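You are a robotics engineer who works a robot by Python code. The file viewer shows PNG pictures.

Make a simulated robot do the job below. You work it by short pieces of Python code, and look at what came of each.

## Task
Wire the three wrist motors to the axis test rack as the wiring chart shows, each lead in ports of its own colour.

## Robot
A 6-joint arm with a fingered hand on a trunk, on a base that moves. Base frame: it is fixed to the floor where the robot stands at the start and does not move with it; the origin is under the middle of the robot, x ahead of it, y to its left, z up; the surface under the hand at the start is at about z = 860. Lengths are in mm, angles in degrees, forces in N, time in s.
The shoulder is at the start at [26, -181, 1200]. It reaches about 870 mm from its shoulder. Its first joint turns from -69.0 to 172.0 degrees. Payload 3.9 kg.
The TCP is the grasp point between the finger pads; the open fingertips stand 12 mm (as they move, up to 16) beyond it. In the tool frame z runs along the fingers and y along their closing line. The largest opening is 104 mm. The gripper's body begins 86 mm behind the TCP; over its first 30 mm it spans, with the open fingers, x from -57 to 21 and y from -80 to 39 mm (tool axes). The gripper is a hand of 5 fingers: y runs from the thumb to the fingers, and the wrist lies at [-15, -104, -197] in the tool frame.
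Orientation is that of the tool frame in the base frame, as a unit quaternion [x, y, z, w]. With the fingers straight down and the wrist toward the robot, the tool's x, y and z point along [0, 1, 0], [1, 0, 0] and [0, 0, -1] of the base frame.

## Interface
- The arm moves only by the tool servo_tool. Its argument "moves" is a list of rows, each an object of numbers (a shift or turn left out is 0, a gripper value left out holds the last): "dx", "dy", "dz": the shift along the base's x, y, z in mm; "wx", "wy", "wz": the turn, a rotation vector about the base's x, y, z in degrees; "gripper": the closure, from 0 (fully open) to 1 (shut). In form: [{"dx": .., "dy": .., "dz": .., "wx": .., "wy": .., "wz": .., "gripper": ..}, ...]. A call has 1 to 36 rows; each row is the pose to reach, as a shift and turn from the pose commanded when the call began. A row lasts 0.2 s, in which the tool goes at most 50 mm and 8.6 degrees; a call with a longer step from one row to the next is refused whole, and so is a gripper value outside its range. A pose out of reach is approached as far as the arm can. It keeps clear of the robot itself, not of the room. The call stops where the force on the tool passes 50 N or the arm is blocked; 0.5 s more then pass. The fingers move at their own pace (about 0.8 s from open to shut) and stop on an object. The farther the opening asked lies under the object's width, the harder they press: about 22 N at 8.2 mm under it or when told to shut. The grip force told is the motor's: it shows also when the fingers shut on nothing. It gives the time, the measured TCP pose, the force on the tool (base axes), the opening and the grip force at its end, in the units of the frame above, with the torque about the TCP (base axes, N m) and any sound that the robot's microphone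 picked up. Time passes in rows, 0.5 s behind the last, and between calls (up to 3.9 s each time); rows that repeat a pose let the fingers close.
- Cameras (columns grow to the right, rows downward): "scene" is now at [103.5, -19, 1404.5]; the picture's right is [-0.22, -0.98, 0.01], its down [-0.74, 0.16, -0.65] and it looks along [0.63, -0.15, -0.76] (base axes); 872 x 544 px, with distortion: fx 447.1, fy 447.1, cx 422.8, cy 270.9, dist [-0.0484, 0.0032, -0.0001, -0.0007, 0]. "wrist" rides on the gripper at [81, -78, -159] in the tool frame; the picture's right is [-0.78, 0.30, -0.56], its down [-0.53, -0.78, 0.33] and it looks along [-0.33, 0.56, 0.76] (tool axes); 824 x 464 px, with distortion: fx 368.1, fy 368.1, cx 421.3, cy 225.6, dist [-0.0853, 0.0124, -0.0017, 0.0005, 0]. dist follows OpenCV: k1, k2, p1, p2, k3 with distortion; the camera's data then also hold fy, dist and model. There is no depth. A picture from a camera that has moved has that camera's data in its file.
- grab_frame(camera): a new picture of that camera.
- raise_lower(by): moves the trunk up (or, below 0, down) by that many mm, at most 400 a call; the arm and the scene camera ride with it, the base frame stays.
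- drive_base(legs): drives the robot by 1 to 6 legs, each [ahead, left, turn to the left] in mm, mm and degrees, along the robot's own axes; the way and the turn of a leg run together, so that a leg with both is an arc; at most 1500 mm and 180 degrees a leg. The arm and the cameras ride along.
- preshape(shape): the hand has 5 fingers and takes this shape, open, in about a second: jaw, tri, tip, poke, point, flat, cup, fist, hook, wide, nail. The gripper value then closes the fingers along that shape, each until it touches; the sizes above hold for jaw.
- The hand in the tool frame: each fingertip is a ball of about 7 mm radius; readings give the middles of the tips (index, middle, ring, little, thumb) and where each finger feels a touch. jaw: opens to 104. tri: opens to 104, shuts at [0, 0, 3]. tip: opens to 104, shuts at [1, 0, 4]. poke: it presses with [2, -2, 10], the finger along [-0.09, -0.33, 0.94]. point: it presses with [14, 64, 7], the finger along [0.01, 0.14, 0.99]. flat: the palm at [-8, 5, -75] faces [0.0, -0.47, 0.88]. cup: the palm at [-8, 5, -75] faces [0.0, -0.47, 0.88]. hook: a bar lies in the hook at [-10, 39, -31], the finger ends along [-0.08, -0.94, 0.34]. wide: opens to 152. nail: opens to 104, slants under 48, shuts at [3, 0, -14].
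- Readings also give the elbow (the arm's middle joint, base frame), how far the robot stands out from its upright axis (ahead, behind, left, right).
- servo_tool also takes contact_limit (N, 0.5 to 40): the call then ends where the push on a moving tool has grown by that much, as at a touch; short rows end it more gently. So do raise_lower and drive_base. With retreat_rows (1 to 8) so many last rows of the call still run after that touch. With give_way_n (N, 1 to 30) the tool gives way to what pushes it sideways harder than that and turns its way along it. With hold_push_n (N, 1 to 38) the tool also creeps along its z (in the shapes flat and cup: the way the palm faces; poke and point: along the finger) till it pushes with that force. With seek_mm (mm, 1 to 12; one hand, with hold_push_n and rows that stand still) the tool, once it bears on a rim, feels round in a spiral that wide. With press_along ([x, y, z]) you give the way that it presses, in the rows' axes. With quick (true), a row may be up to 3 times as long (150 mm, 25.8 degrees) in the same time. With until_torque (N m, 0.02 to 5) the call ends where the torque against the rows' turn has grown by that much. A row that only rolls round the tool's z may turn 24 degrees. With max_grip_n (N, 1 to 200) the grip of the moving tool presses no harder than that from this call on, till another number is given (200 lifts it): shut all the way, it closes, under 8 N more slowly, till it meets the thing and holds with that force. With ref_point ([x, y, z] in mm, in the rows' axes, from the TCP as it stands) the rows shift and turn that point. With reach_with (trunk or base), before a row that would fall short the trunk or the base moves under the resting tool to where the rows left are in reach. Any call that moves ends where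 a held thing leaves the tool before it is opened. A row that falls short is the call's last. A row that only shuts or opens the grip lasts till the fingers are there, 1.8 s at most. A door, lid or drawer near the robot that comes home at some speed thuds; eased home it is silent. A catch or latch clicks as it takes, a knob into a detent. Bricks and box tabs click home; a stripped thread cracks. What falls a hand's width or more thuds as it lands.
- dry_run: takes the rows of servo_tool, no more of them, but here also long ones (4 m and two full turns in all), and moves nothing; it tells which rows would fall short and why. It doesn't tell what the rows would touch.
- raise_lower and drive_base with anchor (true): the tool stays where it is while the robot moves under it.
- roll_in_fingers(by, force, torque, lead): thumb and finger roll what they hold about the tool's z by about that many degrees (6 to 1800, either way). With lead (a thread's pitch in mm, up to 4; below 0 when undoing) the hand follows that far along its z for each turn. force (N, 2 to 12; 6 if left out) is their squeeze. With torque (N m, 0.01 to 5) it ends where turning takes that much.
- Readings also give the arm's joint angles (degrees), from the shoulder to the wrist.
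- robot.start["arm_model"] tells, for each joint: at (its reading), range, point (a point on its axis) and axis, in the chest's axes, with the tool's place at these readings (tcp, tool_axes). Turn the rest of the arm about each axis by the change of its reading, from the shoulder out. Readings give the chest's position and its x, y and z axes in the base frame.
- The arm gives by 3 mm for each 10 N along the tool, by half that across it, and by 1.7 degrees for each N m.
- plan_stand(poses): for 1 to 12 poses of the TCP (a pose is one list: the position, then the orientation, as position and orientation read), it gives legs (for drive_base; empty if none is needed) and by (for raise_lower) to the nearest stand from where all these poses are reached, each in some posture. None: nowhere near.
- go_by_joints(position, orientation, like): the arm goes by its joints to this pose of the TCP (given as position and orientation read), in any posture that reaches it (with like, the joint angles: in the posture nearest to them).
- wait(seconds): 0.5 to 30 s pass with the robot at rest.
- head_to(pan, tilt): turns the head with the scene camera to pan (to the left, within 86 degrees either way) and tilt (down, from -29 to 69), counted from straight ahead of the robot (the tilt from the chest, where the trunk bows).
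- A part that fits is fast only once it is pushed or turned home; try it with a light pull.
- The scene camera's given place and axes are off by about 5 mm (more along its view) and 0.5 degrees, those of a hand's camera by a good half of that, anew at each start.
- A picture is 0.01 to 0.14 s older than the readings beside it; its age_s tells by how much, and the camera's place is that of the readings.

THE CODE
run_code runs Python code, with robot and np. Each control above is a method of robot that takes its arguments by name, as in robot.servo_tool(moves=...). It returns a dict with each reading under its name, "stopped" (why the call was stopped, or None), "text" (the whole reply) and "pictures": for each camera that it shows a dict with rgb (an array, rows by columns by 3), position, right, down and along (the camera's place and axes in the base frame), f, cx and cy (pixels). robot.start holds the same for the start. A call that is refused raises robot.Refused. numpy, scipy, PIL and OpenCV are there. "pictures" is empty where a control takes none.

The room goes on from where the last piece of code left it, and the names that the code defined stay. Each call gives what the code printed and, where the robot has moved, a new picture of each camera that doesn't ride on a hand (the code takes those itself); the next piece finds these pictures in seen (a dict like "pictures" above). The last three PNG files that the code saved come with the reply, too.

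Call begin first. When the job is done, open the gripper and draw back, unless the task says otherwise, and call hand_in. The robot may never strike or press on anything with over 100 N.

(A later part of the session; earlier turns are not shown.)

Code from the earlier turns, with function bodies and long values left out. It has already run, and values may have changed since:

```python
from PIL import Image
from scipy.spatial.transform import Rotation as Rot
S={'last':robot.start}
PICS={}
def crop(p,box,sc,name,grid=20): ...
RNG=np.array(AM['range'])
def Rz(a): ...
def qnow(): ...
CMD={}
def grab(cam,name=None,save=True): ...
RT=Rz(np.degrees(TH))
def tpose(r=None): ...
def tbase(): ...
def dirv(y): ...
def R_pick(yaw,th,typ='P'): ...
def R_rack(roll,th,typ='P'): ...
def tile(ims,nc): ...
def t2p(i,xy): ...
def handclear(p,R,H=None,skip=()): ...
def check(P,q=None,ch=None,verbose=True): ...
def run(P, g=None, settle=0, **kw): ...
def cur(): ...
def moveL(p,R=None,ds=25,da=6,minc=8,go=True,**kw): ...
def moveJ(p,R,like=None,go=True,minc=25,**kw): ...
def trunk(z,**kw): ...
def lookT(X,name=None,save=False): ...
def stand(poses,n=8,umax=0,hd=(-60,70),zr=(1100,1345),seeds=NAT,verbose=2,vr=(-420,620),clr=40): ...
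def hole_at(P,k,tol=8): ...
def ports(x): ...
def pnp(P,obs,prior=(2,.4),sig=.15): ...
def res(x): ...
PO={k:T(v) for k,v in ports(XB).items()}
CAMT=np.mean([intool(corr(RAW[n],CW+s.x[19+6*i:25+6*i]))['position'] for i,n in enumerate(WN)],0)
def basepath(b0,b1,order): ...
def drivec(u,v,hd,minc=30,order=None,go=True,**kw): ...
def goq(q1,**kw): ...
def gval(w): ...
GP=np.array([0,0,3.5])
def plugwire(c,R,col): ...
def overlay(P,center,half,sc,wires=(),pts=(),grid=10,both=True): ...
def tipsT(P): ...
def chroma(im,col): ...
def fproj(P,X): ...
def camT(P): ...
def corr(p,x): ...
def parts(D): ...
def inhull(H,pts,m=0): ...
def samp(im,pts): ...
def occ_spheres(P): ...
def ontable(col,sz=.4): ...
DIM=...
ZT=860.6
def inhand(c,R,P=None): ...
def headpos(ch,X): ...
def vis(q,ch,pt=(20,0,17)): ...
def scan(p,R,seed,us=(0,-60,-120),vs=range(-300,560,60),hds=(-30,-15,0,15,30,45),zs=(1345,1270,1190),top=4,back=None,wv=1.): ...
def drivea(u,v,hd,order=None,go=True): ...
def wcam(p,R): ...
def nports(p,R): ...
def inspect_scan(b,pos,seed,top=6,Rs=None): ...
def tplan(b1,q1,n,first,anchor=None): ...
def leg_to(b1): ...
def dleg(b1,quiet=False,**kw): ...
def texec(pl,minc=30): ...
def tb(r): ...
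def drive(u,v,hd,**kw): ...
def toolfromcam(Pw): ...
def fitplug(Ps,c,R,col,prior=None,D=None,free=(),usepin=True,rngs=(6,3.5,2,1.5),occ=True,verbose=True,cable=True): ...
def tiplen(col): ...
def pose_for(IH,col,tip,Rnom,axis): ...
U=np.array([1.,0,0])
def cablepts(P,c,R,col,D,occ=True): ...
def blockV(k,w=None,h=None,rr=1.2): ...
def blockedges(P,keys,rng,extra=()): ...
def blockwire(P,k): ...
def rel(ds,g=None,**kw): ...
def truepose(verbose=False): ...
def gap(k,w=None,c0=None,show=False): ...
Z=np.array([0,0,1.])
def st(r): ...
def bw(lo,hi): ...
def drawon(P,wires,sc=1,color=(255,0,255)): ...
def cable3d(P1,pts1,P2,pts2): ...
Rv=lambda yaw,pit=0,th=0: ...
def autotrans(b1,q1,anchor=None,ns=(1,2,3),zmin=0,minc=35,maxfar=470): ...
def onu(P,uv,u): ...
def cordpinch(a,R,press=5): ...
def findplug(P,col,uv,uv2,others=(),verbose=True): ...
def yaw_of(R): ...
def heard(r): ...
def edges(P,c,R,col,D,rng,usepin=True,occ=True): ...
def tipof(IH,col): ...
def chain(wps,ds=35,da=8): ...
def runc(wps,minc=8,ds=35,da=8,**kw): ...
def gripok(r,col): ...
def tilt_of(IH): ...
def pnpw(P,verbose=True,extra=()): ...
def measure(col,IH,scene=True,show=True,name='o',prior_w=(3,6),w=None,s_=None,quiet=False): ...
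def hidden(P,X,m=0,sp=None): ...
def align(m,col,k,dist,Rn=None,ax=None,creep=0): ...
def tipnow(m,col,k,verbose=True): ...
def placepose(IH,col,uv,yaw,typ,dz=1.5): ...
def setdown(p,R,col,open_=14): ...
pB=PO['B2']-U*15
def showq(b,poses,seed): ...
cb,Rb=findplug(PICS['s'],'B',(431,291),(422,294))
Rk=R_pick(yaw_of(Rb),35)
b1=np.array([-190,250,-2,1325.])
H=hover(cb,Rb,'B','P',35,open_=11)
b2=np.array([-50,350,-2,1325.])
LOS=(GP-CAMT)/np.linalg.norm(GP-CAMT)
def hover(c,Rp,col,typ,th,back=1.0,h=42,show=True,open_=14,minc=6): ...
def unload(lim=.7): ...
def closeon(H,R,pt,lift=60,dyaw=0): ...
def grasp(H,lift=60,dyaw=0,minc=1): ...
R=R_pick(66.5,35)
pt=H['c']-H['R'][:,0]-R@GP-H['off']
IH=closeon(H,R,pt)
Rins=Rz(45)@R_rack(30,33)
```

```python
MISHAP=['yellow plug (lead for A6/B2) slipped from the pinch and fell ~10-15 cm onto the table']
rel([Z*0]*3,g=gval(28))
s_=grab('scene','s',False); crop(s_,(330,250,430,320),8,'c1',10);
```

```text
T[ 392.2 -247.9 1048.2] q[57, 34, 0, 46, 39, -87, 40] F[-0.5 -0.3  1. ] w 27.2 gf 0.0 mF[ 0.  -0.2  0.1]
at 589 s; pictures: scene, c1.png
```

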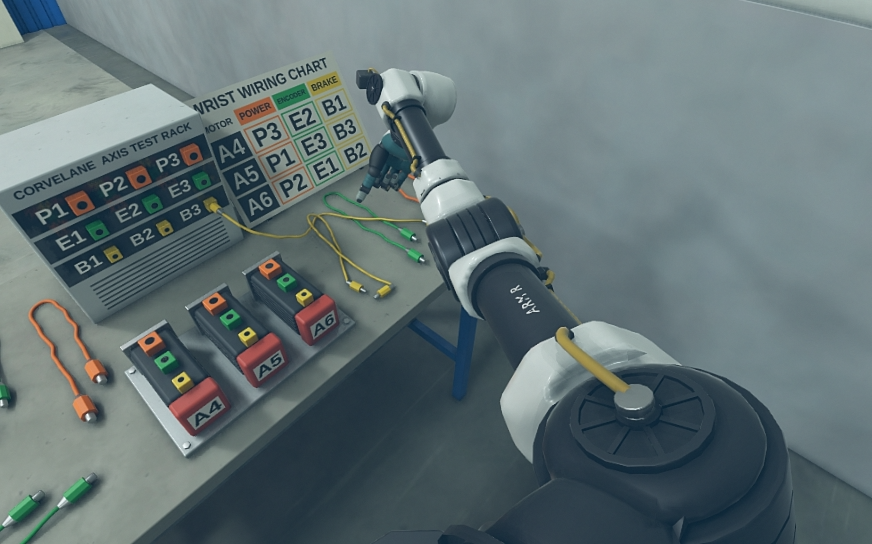

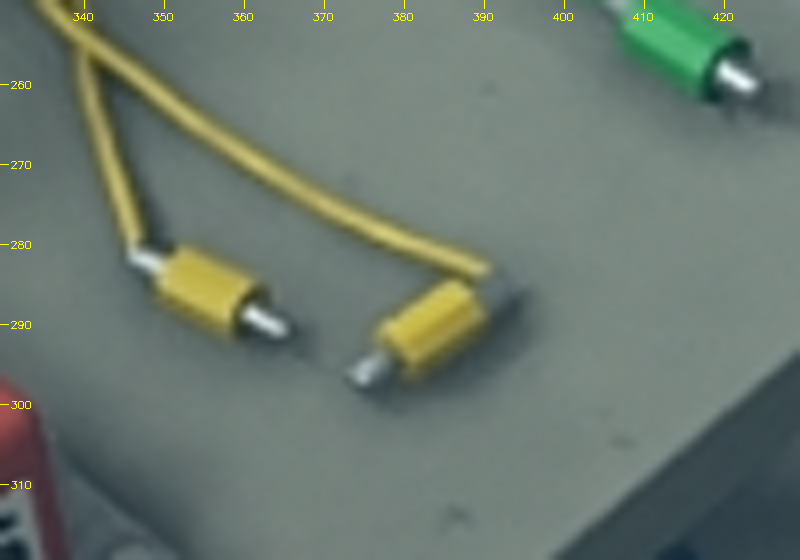

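```python
def R_grasp(yaw,th,typ,rho): return Rot.from_rotvec(dirv(yaw)*np.radians(rho*(1 if typ=='P' else -1))).as_matrix()@R_pick(yaw,th,typ)
def gripw(r):
    t=r.get('touch') or [None]*5
    return None if t[0] is None or t[4] is None else t[0][1]-t[4][1]
def hover(c,Rp,col,typ,th,rho=0,back=1.0,h=42,show=True,open_=14,minc=6):
    R=R_grasp(yaw_of(Rp),th,typ,rho); gp=c-Rp[:,0]*back; d=-R@LOS; d=d/d[2]*h if d[2]>.7 else Z*h
    moveL(gp+d-R@GP,R,g=gval(DIM[col]['W']+open_),settle=2,minc=minc)
    w=camT(grab('wrist','w',False)); s_=lookT(c,'s')
    c2,R2,_=fitplug([w],c,Rp,col,lambda cc,RR:np.r_[ontable(col,.25)(cc,RR),(cc-c)[:2]/4,(RR[:,0]-Rp[:,0])[:2]*57/6],cable=False)
    p,Rt=toolfromcam(w); off=p-cur()[0]; print('  cam-cmd',np.round(off,1),'shift',np.round(c2-c,1))
    if show: Image.fromarray(tile(overlay(w,c2,55,3.2,plugwire(c2,R2,col),grid=0)[1:]+overlay(s_,c2,33,5.33,plugwire(c2,R2,col),grid=0),3)).save('o.png')
    return dict(c=c2,R=R2,off=off,col=col,typ=typ,th=th,back=back,rho=rho)
def grasp(H,lift=12,dyaw=0,minc=-3,press=1.0):
    col=H['col']; R=R_grasp(yaw_of(H['R'])+dyaw,H['th'],H['typ'],H['rho']); gp=H['c']-H['R'][:,0]*H['back']; pt=gp-R@GP-H['off']; zt=pt[2]+.3; pt[2]=max(zt+5,ZT+19)
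    runc([(np.r_[pt[:2],max(pt[2],min(cur()[0][2],pt[2]+18))],R),(pt,R)],ds=15,minc=minc,settle=1)
    r=rel([-Z*z for z in np.linspace(1,pt[2]-zt,6)]+[-Z*(pt[2]-zt)],contact_limit=2.)
    assert tpose()[0][2]<max(ZT+16.5,zt+3.5),'contact too high'
    for i in range(3):
        r=rel([Z*0]*3); F=(RT.T@r['mean force'])[2]
        if F<press+.4: break
        rel([Z*((F-press)*.3+.15)])
    pz=tpose(); r=rel([Z*0]*3,g=1.0,max_grip_n=200); gw=[gripw(r)]
    p,Rt=tpose(); cc=R.T@(H['c']-np.r_[(pt+H['off'])[:2],(p[2]+pz[0][2])/2]); cc[1]=-.3; IH=(cc,R.T@Rz(dyaw)@H['R'])
    CMD['v']=(np.r_[pt[:2],p[2]],R)
    r=run([(cur()[0]+Z*z,R) for z in (3,8,lift,lift,lift)]); gw.append(gripw(r))
    print('  IH',np.round(cc,1),'touch widths',gw,r.get('touch'))
    H['ok']=None not in gw and np.mean(gw)>DIM[col]['W']-1.2 and r['grasp_force']>18
    return IH
cb,Rb=findplug(s_,'B',(383,290.5),(375.5,296))
moveL(cb+[0,0,110],R_grasp(yaw_of(Rb),38,'P',8))
H=hover(cb,Rb,'B','P',38,8,open_=11,show=False)
IH=grasp(H); print(H['ok'])
w=camT(grab('wrist','w',False)); Image.fromarray(crop(w,(340,240,470,350),4,None,0)).save('o.png')
```

```text
fit B [ 313.5 -211.4  868.1] axis [ 0.07  1.   -0.01] yaw 86.3 n [30] mad 0.18 sd [0.41 0.51 0.4  0.82 2.02]
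check ok True {'m': 29.65, 'cl': 177.66, 'sc': 305.23, 'sv': 0.16} hand (105.3, 'table', 0) jump 6 qend [ 32.  44.   0.  63.  76. -78.  -1.]
T[ 313.2 -211.9  978.5] q[31, 44, 0, 65, 77, -78, 0] F[0.2 0.2 0.5] w 27.2 gf 0.1
check ok True {'m': 38.0, 'cl': 112.4, 'sc': 301.52, 'sv': 0.16} hand (40.0, 'table', 0) jump 5 qend [ 33.  41.   0.  51.  76. -75. -13.]
T[ 302.  -221.5  913.3] q[32, 41, 0, 52, 76, -75, -12] F[ 0.4 -0.2  0.4] w 23.8 gf 0.2 mF[-0.1 -0.1 -0.3]
  fit B [ 312.8 -214.1  869.4] axis [0.07 1.   0.03] yaw 86.1 n [111] mad 0.18 sd [0.27 0.25 0.89 1.05 0.37]
  cam-cmd [ 0.5 -0.4  0.4] shift [-0.6 -2.7  1.3]
check ok True {'m': 31.16, 'cl': 79.16, 'sc': 299.82, 'sv': 0.07} hand (6.8, 'table', 0) jump 6 qend [ 42.  37.   0.  33.  71. -72. -23.]
T[ 311.8 -217.1  881.3] q[40, 37, 0, 36, 72, -73, -22] F[-0.4 -0.1 -0.1] w 24.0 gf 0.0
T[ 312.1 -215.9  874.1] q[44, 36, 0, 30, 72, -72, -26] F[ 0.1 -0.2 -0.2] w 24.4 gf 0.0
  STOPPED: stopped in row 7: the force on the tool changed by as much as was asked; the commanded pos
T[ 312.  -216.3  874.9] q[44, 36, 0, 30, 72, -72, -26] F[-0.2  0.5  0.8] w 21.8 gf 0.1 t:i---- mF[-0.1  0.1  0.5]
T[ 311.8 -216.4  874.6] q[44, 36, 0, 30, 72, -72, -26] F[-0.3  1.   2.2] w 9.8 gf 13.2 t:i---T mF[-0.  -0.2  1.2]
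  !! off by 1.9 mm 0.3 deg
T[ 311.3 -215.6  886.3] q[39, 38, 0, 40, 73, -73, -20] F[-1.1 -0.4 -1. ] w 0.0 gf 10.4
  STOPPED: stopped in row 5: the held thing left the tool; the commanded pose is now the measured one mF[-0.7  1.6  0.2]
  IH [-0.8 -0.3  6.1] touch widths [13.0, None] None
False
at 602 s; pictures: scene, o.png
```

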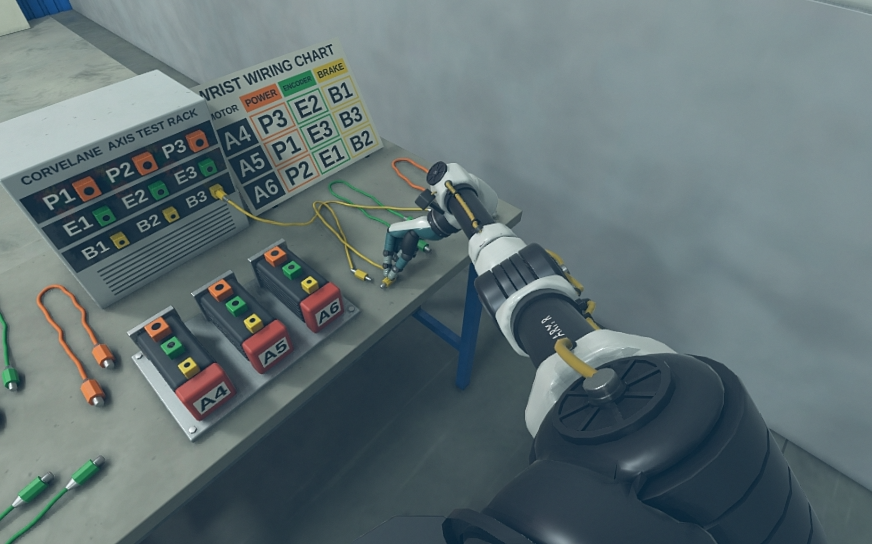

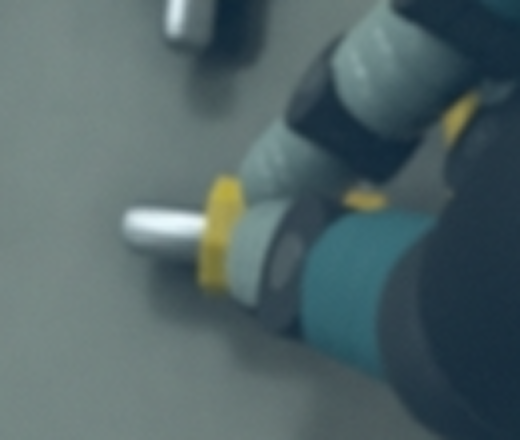

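```python
import inspect, time
r=rel([Z*0]*3,g=gval(29))
r=rel([Z*10,Z*25,Z*40,Z*40])
w=grab('wrist','w'); s=lookT(np.array([330,-250,868]),'s',True)
print(tpose()[0],qnow())
```

```text
T[ 313.1 -217.2  885.5] q[39, 38, 0, 39, 73, -73, -20] F[-0.7  0.6  0.2] w 28.2 gf 0.0 mF[-0.1 -0.3 -0.2]
T[ 311.4 -216.1  925.8] q[34, 41, 0, 53, 75, -76, -10] F[ 0.5 -1.2  0. ] w 28.2 gf 0.0
[ 311.56 -215.99  925.5 ] [ 33.6  40.7   0.   53.1  74.7 -75.4 -10.2]
at 606 s; pictures: scene, w.png, s.png
```

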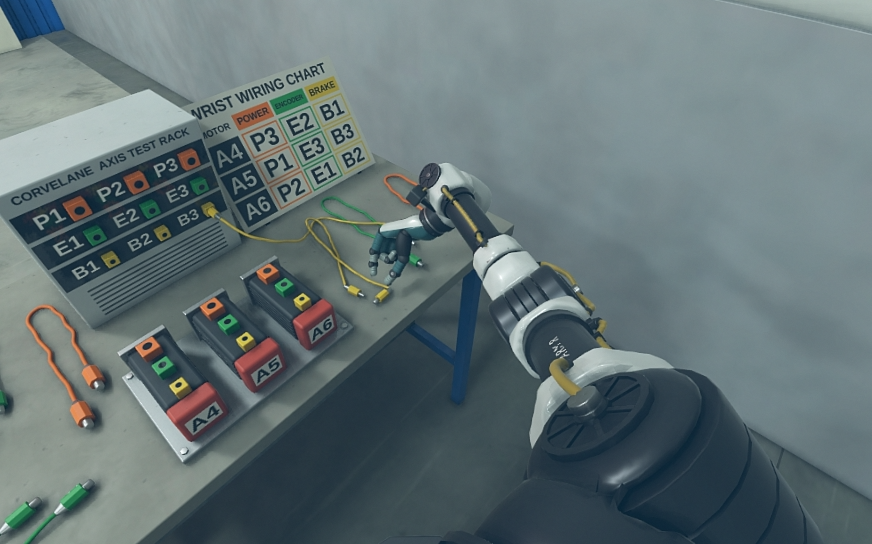

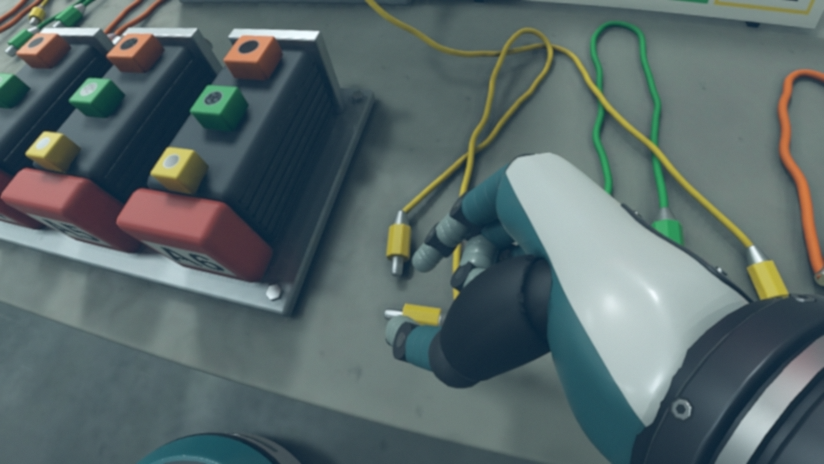

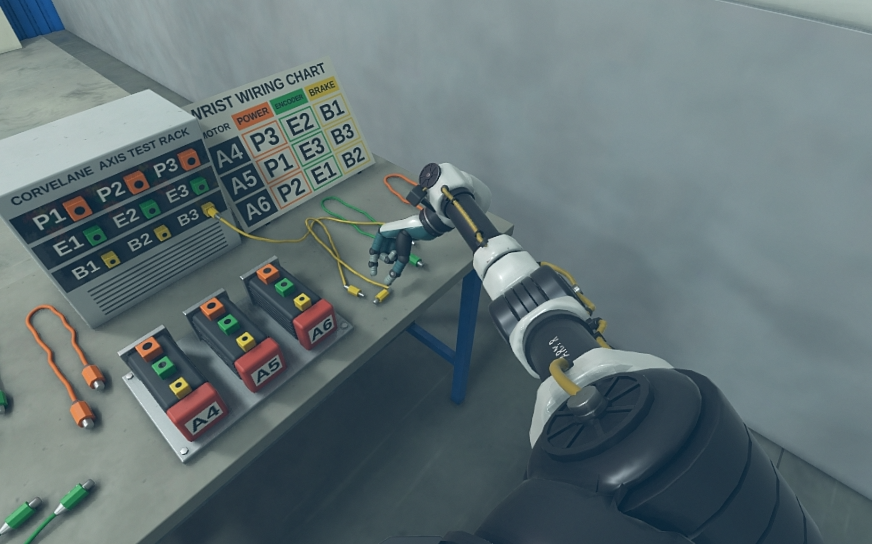

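```python
c,Rp=findplug(w,'B',(398,241),(398,268),others=[s]); print(c,yaw_of(Rp))
y2a=(c,Rp)
R=R_grasp(yaw_of(Rp),32,'P',0); print(handclear(c+Z*5,R))
k=stand([(c+Z*5,R),(c+Z*60,R)],n=8,verbose=3)
Rr=R_rack(10,32); pr=PO['B2']-U*40
showq([-50,350,-2,1325],[(pr,Rr)],[40,30,0,90,40,-70,-100])
print(RNG)
```

```text
fit B [ 364.1 -184.9  868.1] axis [-0.98 -0.17 -0.08] yaw 190.1 n [108, 40] mad 0.18 sd [0.15 0.07 0.24 0.65 0.32]
[ 364.14 -184.87  868.1 ] -169.91455752105014
(2.6, 'table', 0)
  cost 0.2 base [ -53. -223.   49. 1340.]
       [ -5.  44.   0.  97.  91. -83. -38.] {'m': 31.67, 'cl': 74.64, 'sc': 237.29, 'sv': 0.3, 'det': -0.88}
       [ -8.  53.   0. 105.  99. -79. -31.] {'m': 35.86, 'cl': 113.1, 'sc': 262.3, 'sv': 0.25, 'det': -0.66}
  cost 2.8 base [-125. -419.   54. 1345.]
       [ 32.  22.   0.  56.  66. -93. -45.] {'m': 22.47, 'cl': 74.65, 'sc': 223.79, 'sv': 0.21, 'det': -1.06}
       [ 30.  25.   0.  70.  70. -97. -35.] {'m': 17.87, 'cl': 112.81, 'sc': 226.34, 'sv': 0.27, 'det': -1.17}
   False [  35.   -1.    0.   70.  -29.  -76. -172.] {'m': -0.5, 'cl': 72.17, 'sc': 173.34, 'sv': 0.39, 'det': -1.5}
[[ -66.  170.]
 [ -23.  147.]
 [   0.    0.]
 [   2.  144.]
 [-164.  164.]
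 [-115.  115.]
 [-172.  172.]]
at 606 s; pictures: none, as the robot has not moved
```

```python
def rackpose(k,dist,roll=10,th=32):
    col=k[0]; R=R_rack(roll,th); IH=(GP+np.array([0,-.3,0]),R.T)
    return PO[k]-U*(dist+tiplen(col))-R@GP,R
for k_ in ['B2','B1','E3','E2','E1','P3','P2','P1']:
    print(k_)
    ps=[rackpose(k_,30),rackpose(k_,-13)]
    print('  hand',handclear(*ps[1]))
    kk=stand(ps,n=6,verbose=1)
```

```text
B2
  hand (4.0, 'rackports', 0)
  cost 0.0 base [ -28.  412.    0. 1302.]
       [ 36.  10.   0.  76. -18. -83.  98.] {'m': 31.99, 'cl': 56.53, 'sc': 199.44, 'sv': 0.43, 'det': -1.42}
       [ 44.   9.   0.  62. -20. -77.  99.] {'m': 32.0, 'cl': 52.65, 'sc': 227.66, 'sv': 0.35, 'det': -1.42}
B1
  hand (4.0, 'rackports', 0)
  cost 0.0 base [ -67.  509.    1. 1268.]
       [ 45.  10.   0.  68. -19. -83.  97.] {'m': 31.99, 'cl': 81.35, 'sc': 231.87, 'sv': 0.39, 'det': -1.46}
       [ 54.   9.   0.  51. -22. -75.  99.] {'m': 31.99, 'cl': 55.45, 'sc': 258.5, 'sv': 0.29, 'det': -1.31}
E3
  hand (7.0, 'rackports', 0)
  cost 0.0 base [ -44.  347.   -0. 1343.]
       [ 41.  13.   0.  69. -15. -81.  96.] {'m': 34.39, 'cl': 105.17, 'sc': 224.02, 'sv': 0.39, 'det': -1.41}
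       [ 50.  12.   0.  53. -18. -73.  97.] {'m': 34.52, 'cl': 64.83, 'sc': 250.51, 'sv': 0.29, 'det': -1.29}
E2
  hand (6.9, 'rackports', 0)
  cost 0.0 base [ -60.  413.    1. 1328.]
       [ 43.  10.   0.  69. -19. -83.  97.] {'m': 31.99, 'cl': 105.2, 'sc': 225.21, 'sv': 0.39, 'det': -1.46}
       [ 52.   9.   0.  52. -21. -75.  99.] {'m': 31.99, 'cl': 64.87, 'sc': 252.33, 'sv': 0.29, 'det': -1.33}
E1
  hand (6.9, 'rackports', 0)
  cost 0.0 base [ -76.  470.    5. 1345.]
       [ 41.  10.   0.  69. -21. -83. 101.] {'m': 31.99, 'cl': 107.04, 'sc': 216.73, 'sv': 0.39, 'det': -1.47}
       [ 50.   9.   0.  52. -23. -75. 103.] {'m': 31.97, 'cl': 67.36, 'sc': 245.75, 'sv': 0.29, 'det': -1.34}
P3
  hand (10.1, 'rackports', 0)
  cost 0.0 base [ -22.  425.   -8. 1328.]
       [ 52.  14.   0.  65. -11. -83.  85.] {'m': 31.96, 'cl': 131.54, 'sc': 258.08, 'sv': 0.36, 'det': -1.4}
       [ 61.  11.   0.  47. -15. -74.  87.] {'m': 34.37, 'cl': 91.7, 'sc': 278.88, 'sv': 0.25, 'det': -1.19}
P2
  hand (10.0, 'rackports', 0)
  cost 0.0 base [ -46.  489.   -3. 1343.]
       [ 49.  14.   0.  65. -13. -83.  90.] {'m': 31.98, 'cl': 131.57, 'sc': 252.46, 'sv': 0.36, 'det': -1.41}
       [ 59.  12.   0.  47. -17. -74.  91.] {'m': 35.03, 'cl': 91.73, 'sc': 275.06, 'sv': 0.25, 'det': -1.2}
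P1
  hand (10.0, 'rackports', 0)
  cost 0.0 base [ -48.  577.   -5. 1340.]
       [ 50.  11.   0.  65. -16. -83.  90.] {'m': 31.96, 'cl': 131.59, 'sc': 249.6, 'sv': 0.36, 'det': -1.44}
       [ 60.   9.   0.  46. -19. -74.  92.] {'m': 32.27, 'cl': 91.75, 'sc': 272.84, 'sv': 0.25, 'det': -1.21}
at 606 s; pictures: none, as the robot has not moved
```

```python
c,Rp=findplug(w,'B',(423,315),(392,314),others=[s]); y2b=(c,Rp)
R=R_grasp(yaw_of(Rp),32,'P',0); print(handclear(c+Z*5,R))
k=stand([(c+Z*5,R),(c+Z*60,R)],n=8,verbose=3)
Image.fromarray(tile(overlay(w,c,70,3.5,plugwire(c,Rp,'B'),grid=0)+overlay(s,c,35,7,plugwire(c,Rp,'B'),grid=0),4)).save('o.png')
```

```text
fit B [ 313.3 -213.7  867. ] axis [-0.06  1.   -0.  ] yaw 93.6 n [65, 32] mad 0.31 sd [0.14 0.14 0.49 0.65 0.47]
(1.5, 'table', 0)
  cost 0.0 base [-195.   15.   -4. 1285.]
       [ 16.  16.   0.  95.  47. -73.   6.] {'m': 38.72, 'cl': 73.51, 'sc': 138.95, 'sv': 0.42, 'det': -1.14}
       [ 18.  18.   0. 102.  47. -79.  12.] {'m': 35.67, 'cl': 128.51, 'sc': 149.22, 'sv': 0.42, 'det': -1.04}
  cost 0.0 base [ -26.  223.   -8. 1345.]
       [ -2.  48.   0.  84.  91. -59. -20.] {'m': 56.46, 'cl': 73.57, 'sc': 272.91, 'sv': 0.27, 'det': -0.77}
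       [ -6.  57.   0.  93.  96. -55. -13.] {'m': 51.11, 'cl': 128.57, 'sc': 295.13, 'sv': 0.25, 'det': -0.57}
  cost 0.1 base [-225. -107.   30. 1345.]
       [-17.  38.   0. 104.  37. -37.  45.] {'m': 40.22, 'cl': 73.47, 'sc': 196.31, 'sv': 0.29, 'det': -0.54}
       [-21.  47.   0. 112.  35. -38.  58.] {'m': 31.75, 'cl': 128.46, 'sc': 210.61, 'sv': 0.27, 'det': -0.37}
at 606 s; pictures: o.png
```

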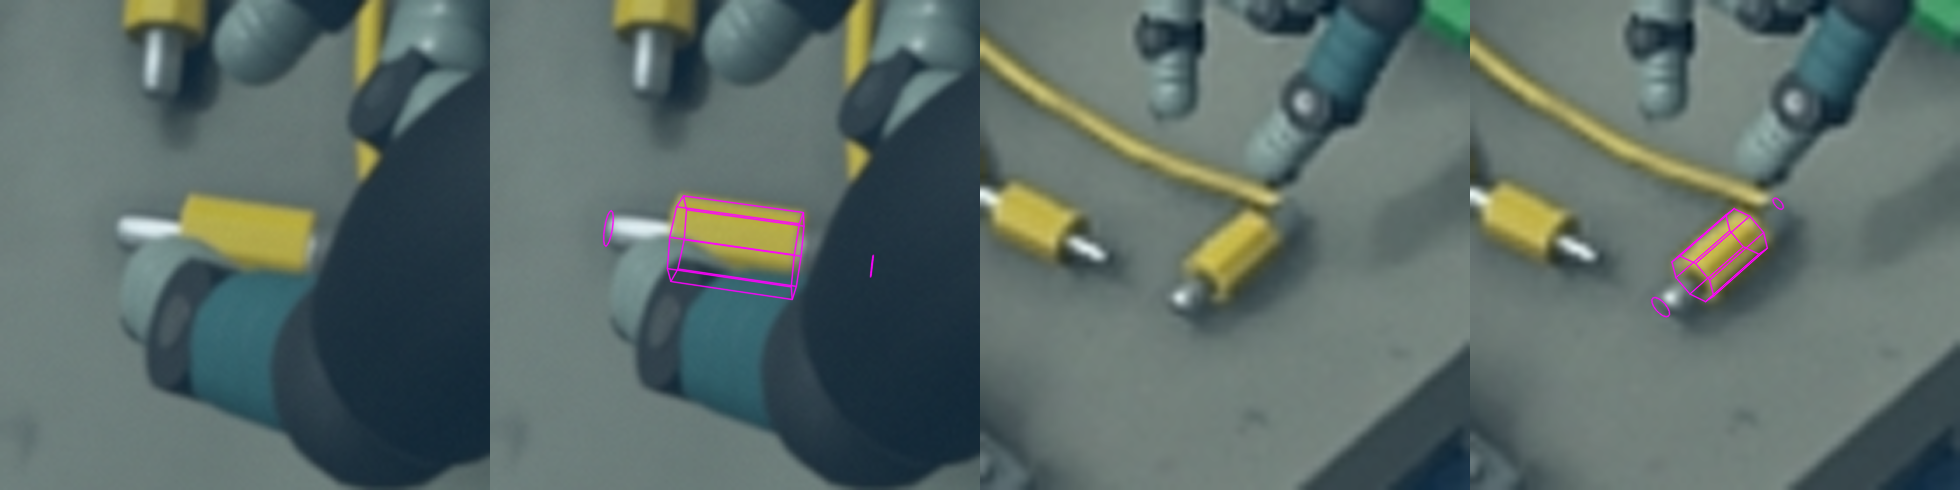

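```python
R=R_grasp(yaw_of(Rp),32,'P',0)
for b in ([-60,170,-5,1327],[-50,200,-3,1327],[-80,130,-3,1327]):
    showq(b,[(c+Z*5,R),(c+Z*80,R)],[5,35,0,90,70,-65,-10])
showq([-40,390,0,1327],[rackpose('B2',60),rackpose('B2',-13)],[36,10,0,76,-18,-83,98])
moveL(tpose()[0]+Z*30,R)
dleg([-70,150,-3],anchor=True); print(tbase(),qnow())
```

```text
True [ -6.  48.   0.  95.  84. -53.  -8.] {'m': 49.48, 'cl': 73.5, 'sc': 258.85, 'sv': 0.29, 'det': -0.67}
   True [-11.  63.   0. 105.  91. -47.   3.] {'m': 38.59, 'cl': 148.5, 'sc': 287.49, 'sv': 0.2, 'det': -0.36}
   True [-11.  56.   0.  91.  96. -48. -14.] {'m': 52.81, 'cl': 73.51, 'sc': 293.88, 'sv': 0.26, 'det': -0.54}
   True [-21.  77.   0. 101. 113. -35.  -9.] {'m': 42.69, 'cl': 148.52, 'sc': 323.64, 'sv': 0.12, 'det': -0.19}
   True [ -7.  44.   0.  99.  76. -53.  -1.] {'m': 45.08, 'cl': 73.5, 'sc': 236.71, 'sv': 0.3, 'det': -0.67}
   True [-11.  58.   0. 110.  81. -48.  11.] {'m': 34.2, 'cl': 148.5, 'sc': 262.82, 'sv': 0.23, 'det': -0.39}
   True [ 31.   7.   0.  79. -21. -82.  99.] {'m': 30.15, 'cl': 75.7, 'sc': 172.08, 'sv': 0.44, 'det': -1.42}
   True [ 46.   6.   0.  54. -24. -71. 102.] {'m': 28.61, 'cl': 52.64, 'sc': 224.6, 'sv': 0.31, 'det': -1.35}
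check ok True {'m': 39.92, 'cl': 135.53, 'sc': 301.07, 'sv': 0.18} hand (63.5, 'table', 0) jump 3 qend [ 30.  44.   0.  63.  78. -74. -16.]
T[ 312.7 -216.5  955.9] q[29, 44, 0, 64, 78, -74, -15] F[-0.3 -0.3 -0.2] w 28.2 gf 0.1
  base [ -70.4  149.7   -2.8 1326.4] err [-0.4 -0.3  0.2] T[ 310.9 -215.3  956.2] q[-17, 68, 0, 111, 89, -39, 11] F[ 0.6  0.3 -0.2] w 28.2 gf 0.1
[ -70.45  149.72   -2.76 1326.4 ] [-17.1  68.4   0.  111.3  88.8 -38.9  11. ]
at 611 s; pictures: scene
```

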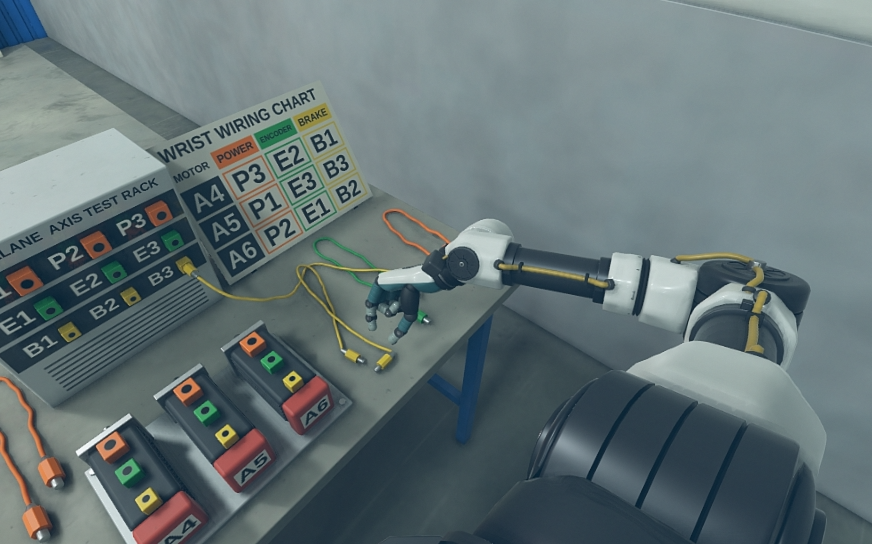

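```python
H=hover(c,Rp,'B','P',32,back=1.5)
print(yaw_of(H['R']))
IH=grasp(H); print(H['ok']); print(S['last']['fingertips'])
m=measure('B',IH)
```

```text
check ok True {'m': 35.91, 'cl': 113.51, 'sc': 277.97, 'sv': 0.2} hand (41.5, 'table', 0) jump 5 qend [-16.  61.   0. 106.  88. -42.   3.]
T[ 296.1 -223.4  911.5] q[-17, 61, 0, 106, 89, -42, 3] F[-0.4 -0.6 -0.5] w 28.2 gf 0.1 mF[-0.1 -0.1 -0. ]
  fit B [ 313.1 -214.7  869.1] axis [-0.02  1.    0.  ] yaw 91.0 n [100] mad 0.43 sd [0.35 0.16 0.83 0.61 0.57]
  cam-cmd [ 0.6 -2.  -0.7] shift [-0.2 -1.   2.1]
91.03308689633752
check ok True {'m': 39.58, 'cl': 81.14, 'sc': 255.58, 'sv': 0.25} hand (9.1, 'table', 0) jump 5 qend [-10.  49.   0. 100.  79. -48.   2.]
T[ 313.3 -216.2  878.1] q[-11, 50, 0, 101, 79, -48, 2] F[ 0.5  0.2 -0.2] w 28.2 gf 0.1
T[ 313.  -216.7  872.5] q[-10, 49, 0, 100, 79, -48, 1] F[-0.3 -0.   0.5] w 28.2 gf 0.1 t:----T
T[ 313.  -216.7  872.5] q[-10, 49, 0, 100, 79, -48, 1] F[ 0.1  0.3 -0.3] w 28.2 gf 0.1 mF[0.2 0.  0.1]
T[ 313.  -216.7  872.4] q[-10, 49, 0, 100, 79, -48, 1] F[-0.5  0.8 -0.4] w 11.0 gf 22.3 t:i---T mF[0. 0. 0.]
T[ 313.9 -215.5  884.6] q[-11, 51, 0, 102, 79, -47, 3] F[ 0.  -0.8 -0.9] w 11.0 gf 21.6 t:i---T mF[-0.1 -0.1  0.1]
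  IH [ 1.1 -0.3  4.6] touch widths [15.0, 15.5] [[0.7, 5.9, 3.8], None, None, None, [-0.1, -9.6, 1.0]]
True
[[0.3, 9.9, 3.2], [-8.0, -1.6, -59.0], [-25.2, -5.6, -64.9], [-36.2, -5.9, -69.7], [0.7, -13.3, 1.7]]
  pnp holes 1 edges 54 [-1.1  0.6  0.3] sd [0.49 0.4  0.6 ]
  in hand c [ 1.3 -1.7  3. ] tilt 32.5 skew -2.6 | tip [ 308.9 -188.5  882.4] axis [-0.07  1.   -0.01] | true-cmd [-0.1 -0.3  0.1] [107, 31]
at 620 s; pictures: scene, o.png
```

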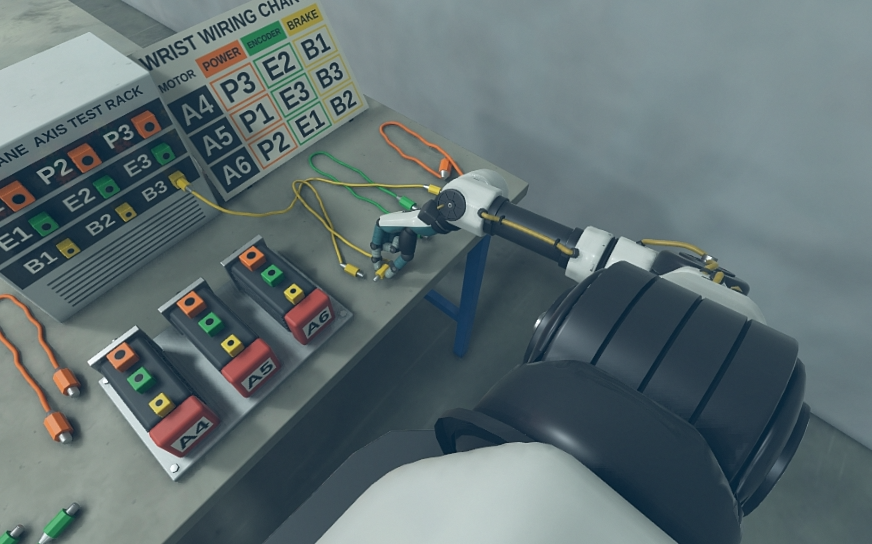

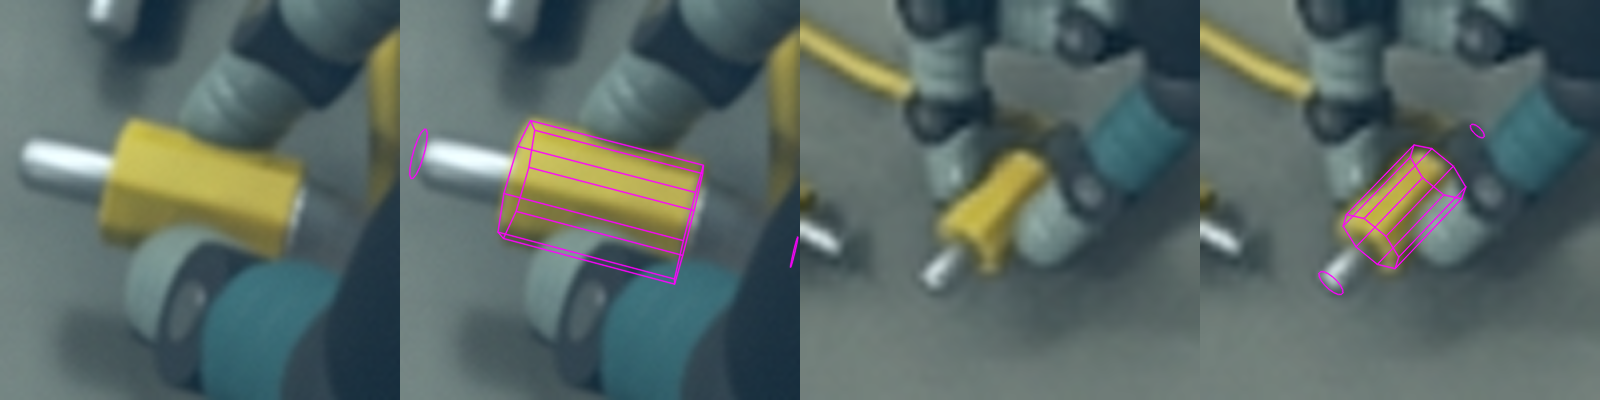

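```python
IH=m['IH']
def racktarget(IH,col,k,dist,roll=10):
    return pose_for(IH,col,PO[k]-U*dist,R_rack(roll,tilt_of(IH)),U)
bR=[-40,390,0,tbase()[3]]
pt,Rt_=racktarget(IH,'B','B2',70); pt=pt+Z*40
q1=showq(bR,[(pt,Rt_)],[36,10,0,76,-18,-83,98])
p0,R0=cur()
P=chain([(p0+np.array([20,10,60]),R0),(np.array([400,-130,1030.]),Rz(-25)@R0)],35,8); print(check(P))
```

```text
True [ 33.   7.   0.  85. -22. -89.  98.] {'m': 25.65, 'cl': 87.09, 'sc': 176.43, 'sv': 0.46, 'det': -1.38}
check ok True {'m': 21.71, 'cl': 115.94, 'sc': 136.47, 'sv': 0.25} hand (43.9, 'table', 0) jump 14 qend [  7.  25.   0. 122.  29. -78.  48.]
(True, {'m': np.float64(21.706069218723087), 'cl': np.float64(115.93696393188782), 'sc': np.float64(136.47377624812037), 'sv': np.float64(0.24842442720382596)}, (43.9, 'table', 0), array([  6.97,  24.89,   0.  , 122.29,  29.34, -78.39,  47.62]), np.float64(14.277074718867935))
at 620 s; pictures: none, as the robot has not moved
```

```python
r=run(P); assert not r['stopped']
pl=autotrans(bR,q1,anchor=y2a[0],zmin=1010)
assert pl['PP'][:,2].min()>995 and pl['da']<480
texec(pl)
m=measure('B',IH); print(gripw(S['last']))
Image.fromarray(m['w']['rgb']).save('w.png')
```

```text
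T[ 400.7 -129.4 1030.9] q[6, 26, 0, 123, 30, -78, 48] F[1.4 1.  0.8] w 11.0 gf 21.3 t:i---T
  plan: n 1 base {'m': 20.8, 'cl': 86.79, 'sc': 138.46, 'sv': 0.28} det -0.55 hand 62 box [ 411.  -58. 1018.] [ 555.  140. 1031.] far 371
T[ 554.2   23.9 1031.8] q[32, 7, 0, 86, -22, -90, 98] F[ 0.8  0.7 -0.1] w 10.3 gf 22.1 t:i---T
  pnp holes 5 edges 187 [0.2 1.5 0. ] sd [0.2  0.15 0.13]
  scene blocked -14
  in hand c [ 2.2 -3.2  1.4] tilt 33.9 skew -1.9 | tip [ 581.6   25.4 1031.7] axis [ 1.   -0.01 -0.02] | true-cmd [ 0.4 -1.1 -0.6] [93]
15.6
at 628 s; pictures: scene, o.png, w.png
```

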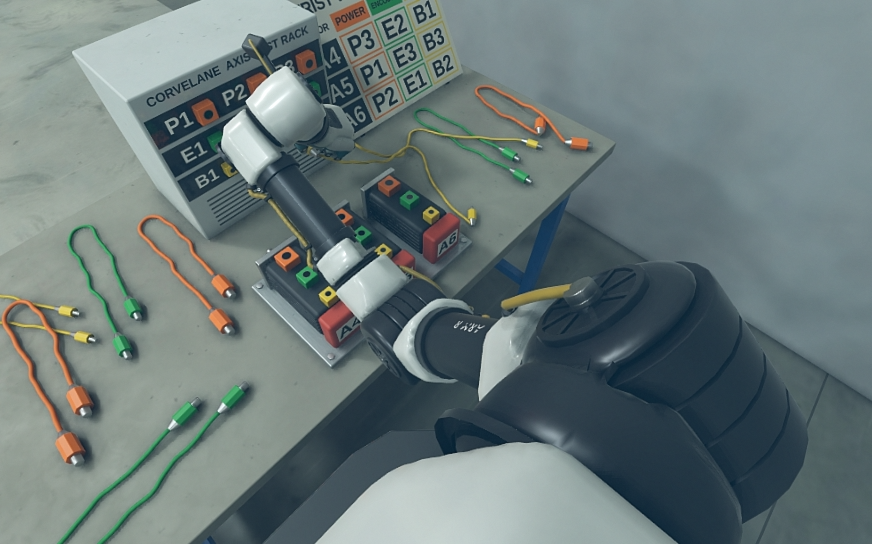

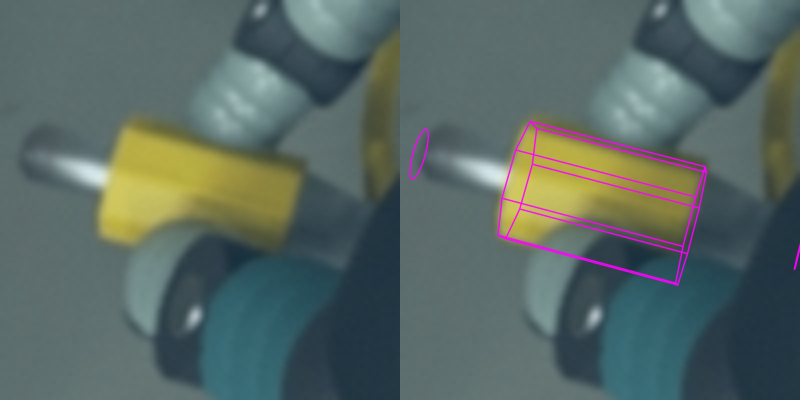

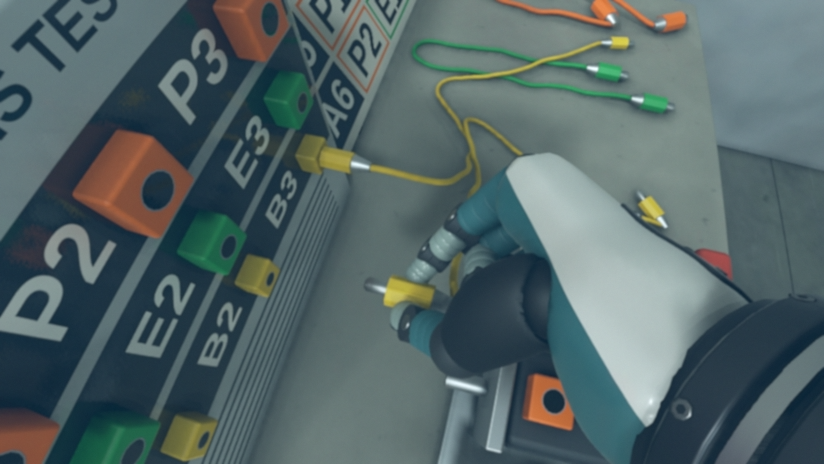

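```python
m=measure('B',IH,scene=False,prior_w=(.4,1),w=PICS['w'],show=False)
p,R=align(m,'B','B2',25); moveL(p,R,settle=1)
m=measure('B',IH,scene=False,prior_w=(.4,1),show=False)
p,R=align(m,'B','B2',4); moveL(p,R,ds=10,settle=2,minc=2)
m=measure('B',IH,scene=False,prior_w=(.4,1)); print(m['tip']-PO['B2'])
Image.fromarray(tile(overlay(m['w'],PO['B2']-U*10,60,6,plugwire(m['c'],m['R'],'B'),pts=[PO['B2']],grid=0),2)).save('o.png')
```

```text
pnp holes 5 edges 187 [0.2 1.5 0. ] sd [0.2  0.15 0.13]
  in hand c [ 2.  -2.9  2.2] tilt 32.4 skew -2.7 | tip [ 581.9   25.4 1031.5] axis [1.   0.   0.01] | true-cmd [ 0.4 -1.1 -0.6] [93]
check ok True {'m': 28.4, 'cl': 75.69, 'sc': 181.39, 'sv': 0.39} hand (42.1, 'B3plug', 3) jump 7 qend [ 38.   5.   0.  67. -25. -78. 103.]
T[598.9  24.3 989.8] q[37, 6, 0, 68, -25, -79, 103] F[ 0.1 -0.1  0.1] w 10.3 gf 21.8 t:i---T
  pnp holes 5 edges 149 [1.8 0.9 0.2] sd [0.12 0.09 0.09]
  in hand c [ 1.8 -2.5  2.9] tilt 32.4 skew -3.5 | tip [626.8  28.1 987.6] axis [1.   0.02 0.01] | true-cmd [-0.7 -1.5 -0.5] [90]
check ok True {'m': 27.76, 'cl': 66.75, 'sc': 201.62, 'sv': 0.34} hand (20.8, 'rackports', 7) jump 4 qend [ 43.   5.   0.  58. -26. -75. 105.]
T[620.9  26.7 990.4] q[42, 5, 0, 60, -26, -76, 105] F[-0.4 -0.4 -0.9] w 10.3 gf 21.4 t:i---T mF[-0.3  0.1 -0.4]
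  pnp holes 4 edges 138 [ 1.9  1.1 -0.2] sd [0.1  0.1  0.12]
  in hand c [ 1.6 -2.4  3.1] tilt 33.2 skew -3.3 | tip [648.4  29.4 987.9] axis [ 1.   -0.01 -0.01] | true-cmd [-1.  -0.2 -0.1] [81]
[-4.33  1.02 -0.22]
at 630 s; pictures: scene, o.png
```

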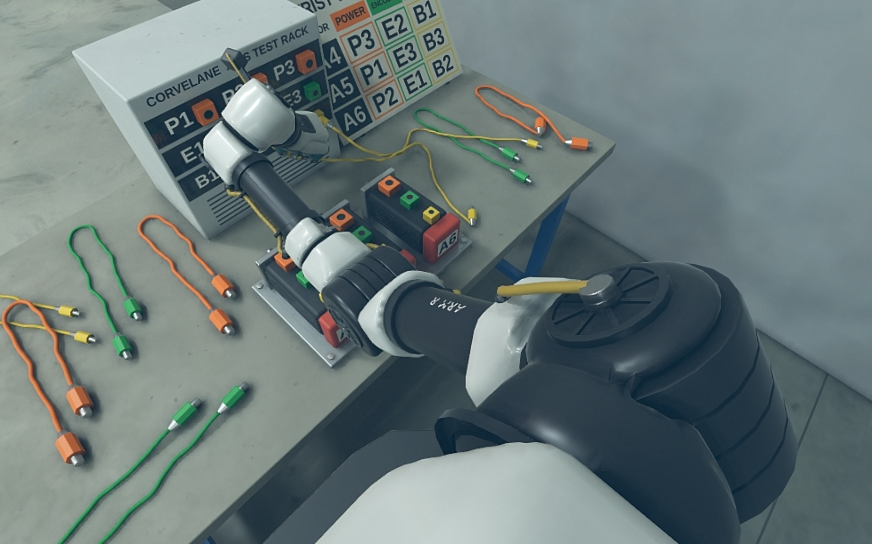

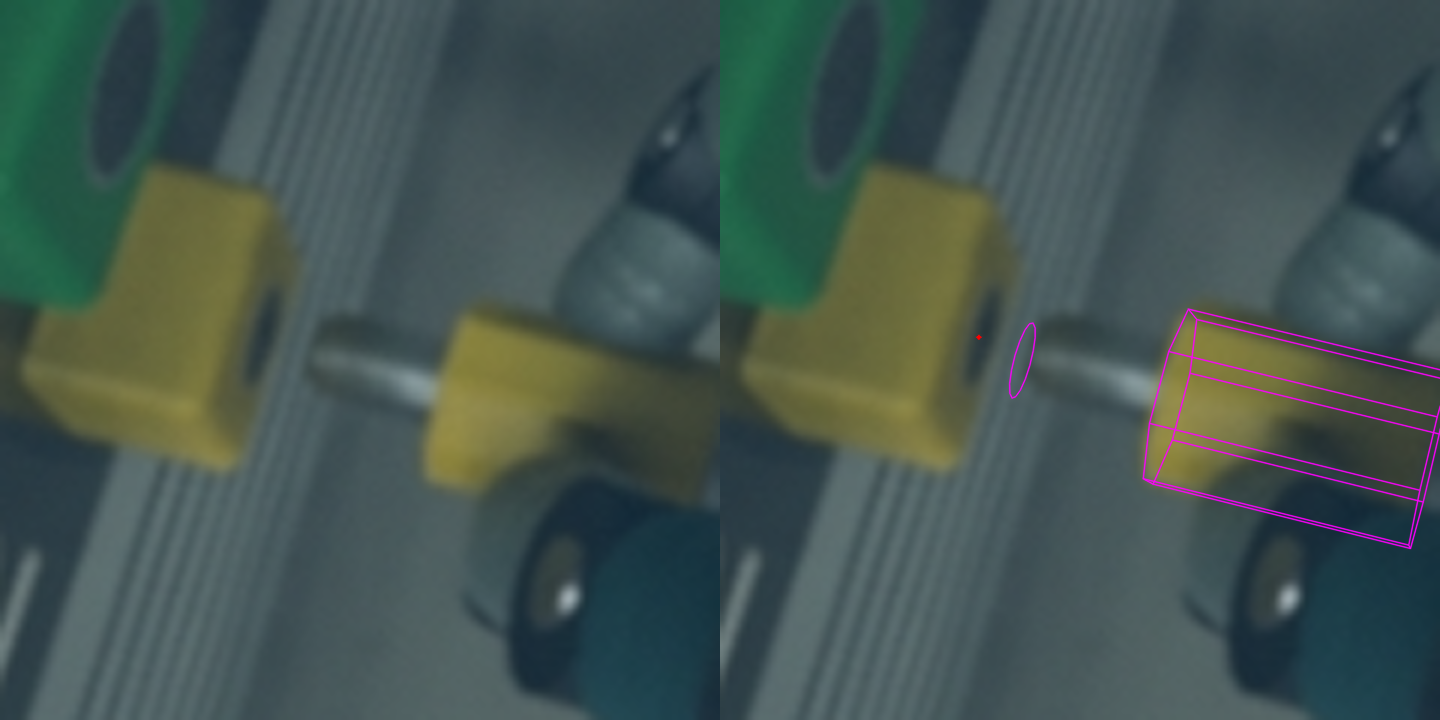

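```python
d=PO['B2']-m['tip']; 
r=rel([np.array([0,d[1]*.8,d[2]])]*2)
r=rel([U*x for x in np.arange(1.5,19.6,1.5)],contact_limit=9); print(heard(r),r['stopped'])
t=tipnow(m,'B','B2'); g,cg,Rg,wg=gap('B2'); print('gap',g, Rg[:,0])
Image.fromarray(tile(overlay(wg,PO['B2']-U*10,60,6,plugwire(cg,Rg,'B'),pts=[PO['B2']],grid=0),2)).save('o.png')
```

```text
T[620.   24.5 989.5] q[42, 5, 0, 60, -26, -76, 105] F[-0.8  0.4 -0.7] w 10.3 gf 22.1 t:i---T
T[626.3  25.1 989.6] q[44, 5, 0, 57, -27, -75, 105] F[-4.8  0.3 -0.8] w 10.5 gf 22.3
  STOPPED: stopped in row 9: the force on the tool changed by as much as was asked; the commanded pos t:i---T
[] stopped in row 9: the force on the tool changed by as much as was asked; the commanded pose now lies on the row's line, as far along as the tool got
  tip-port [ 1.5 -1.5 -0.9]
gap 1.3261632544411892 [ 1.    0.03 -0.04]
at 633 s; pictures: scene, o.png
```

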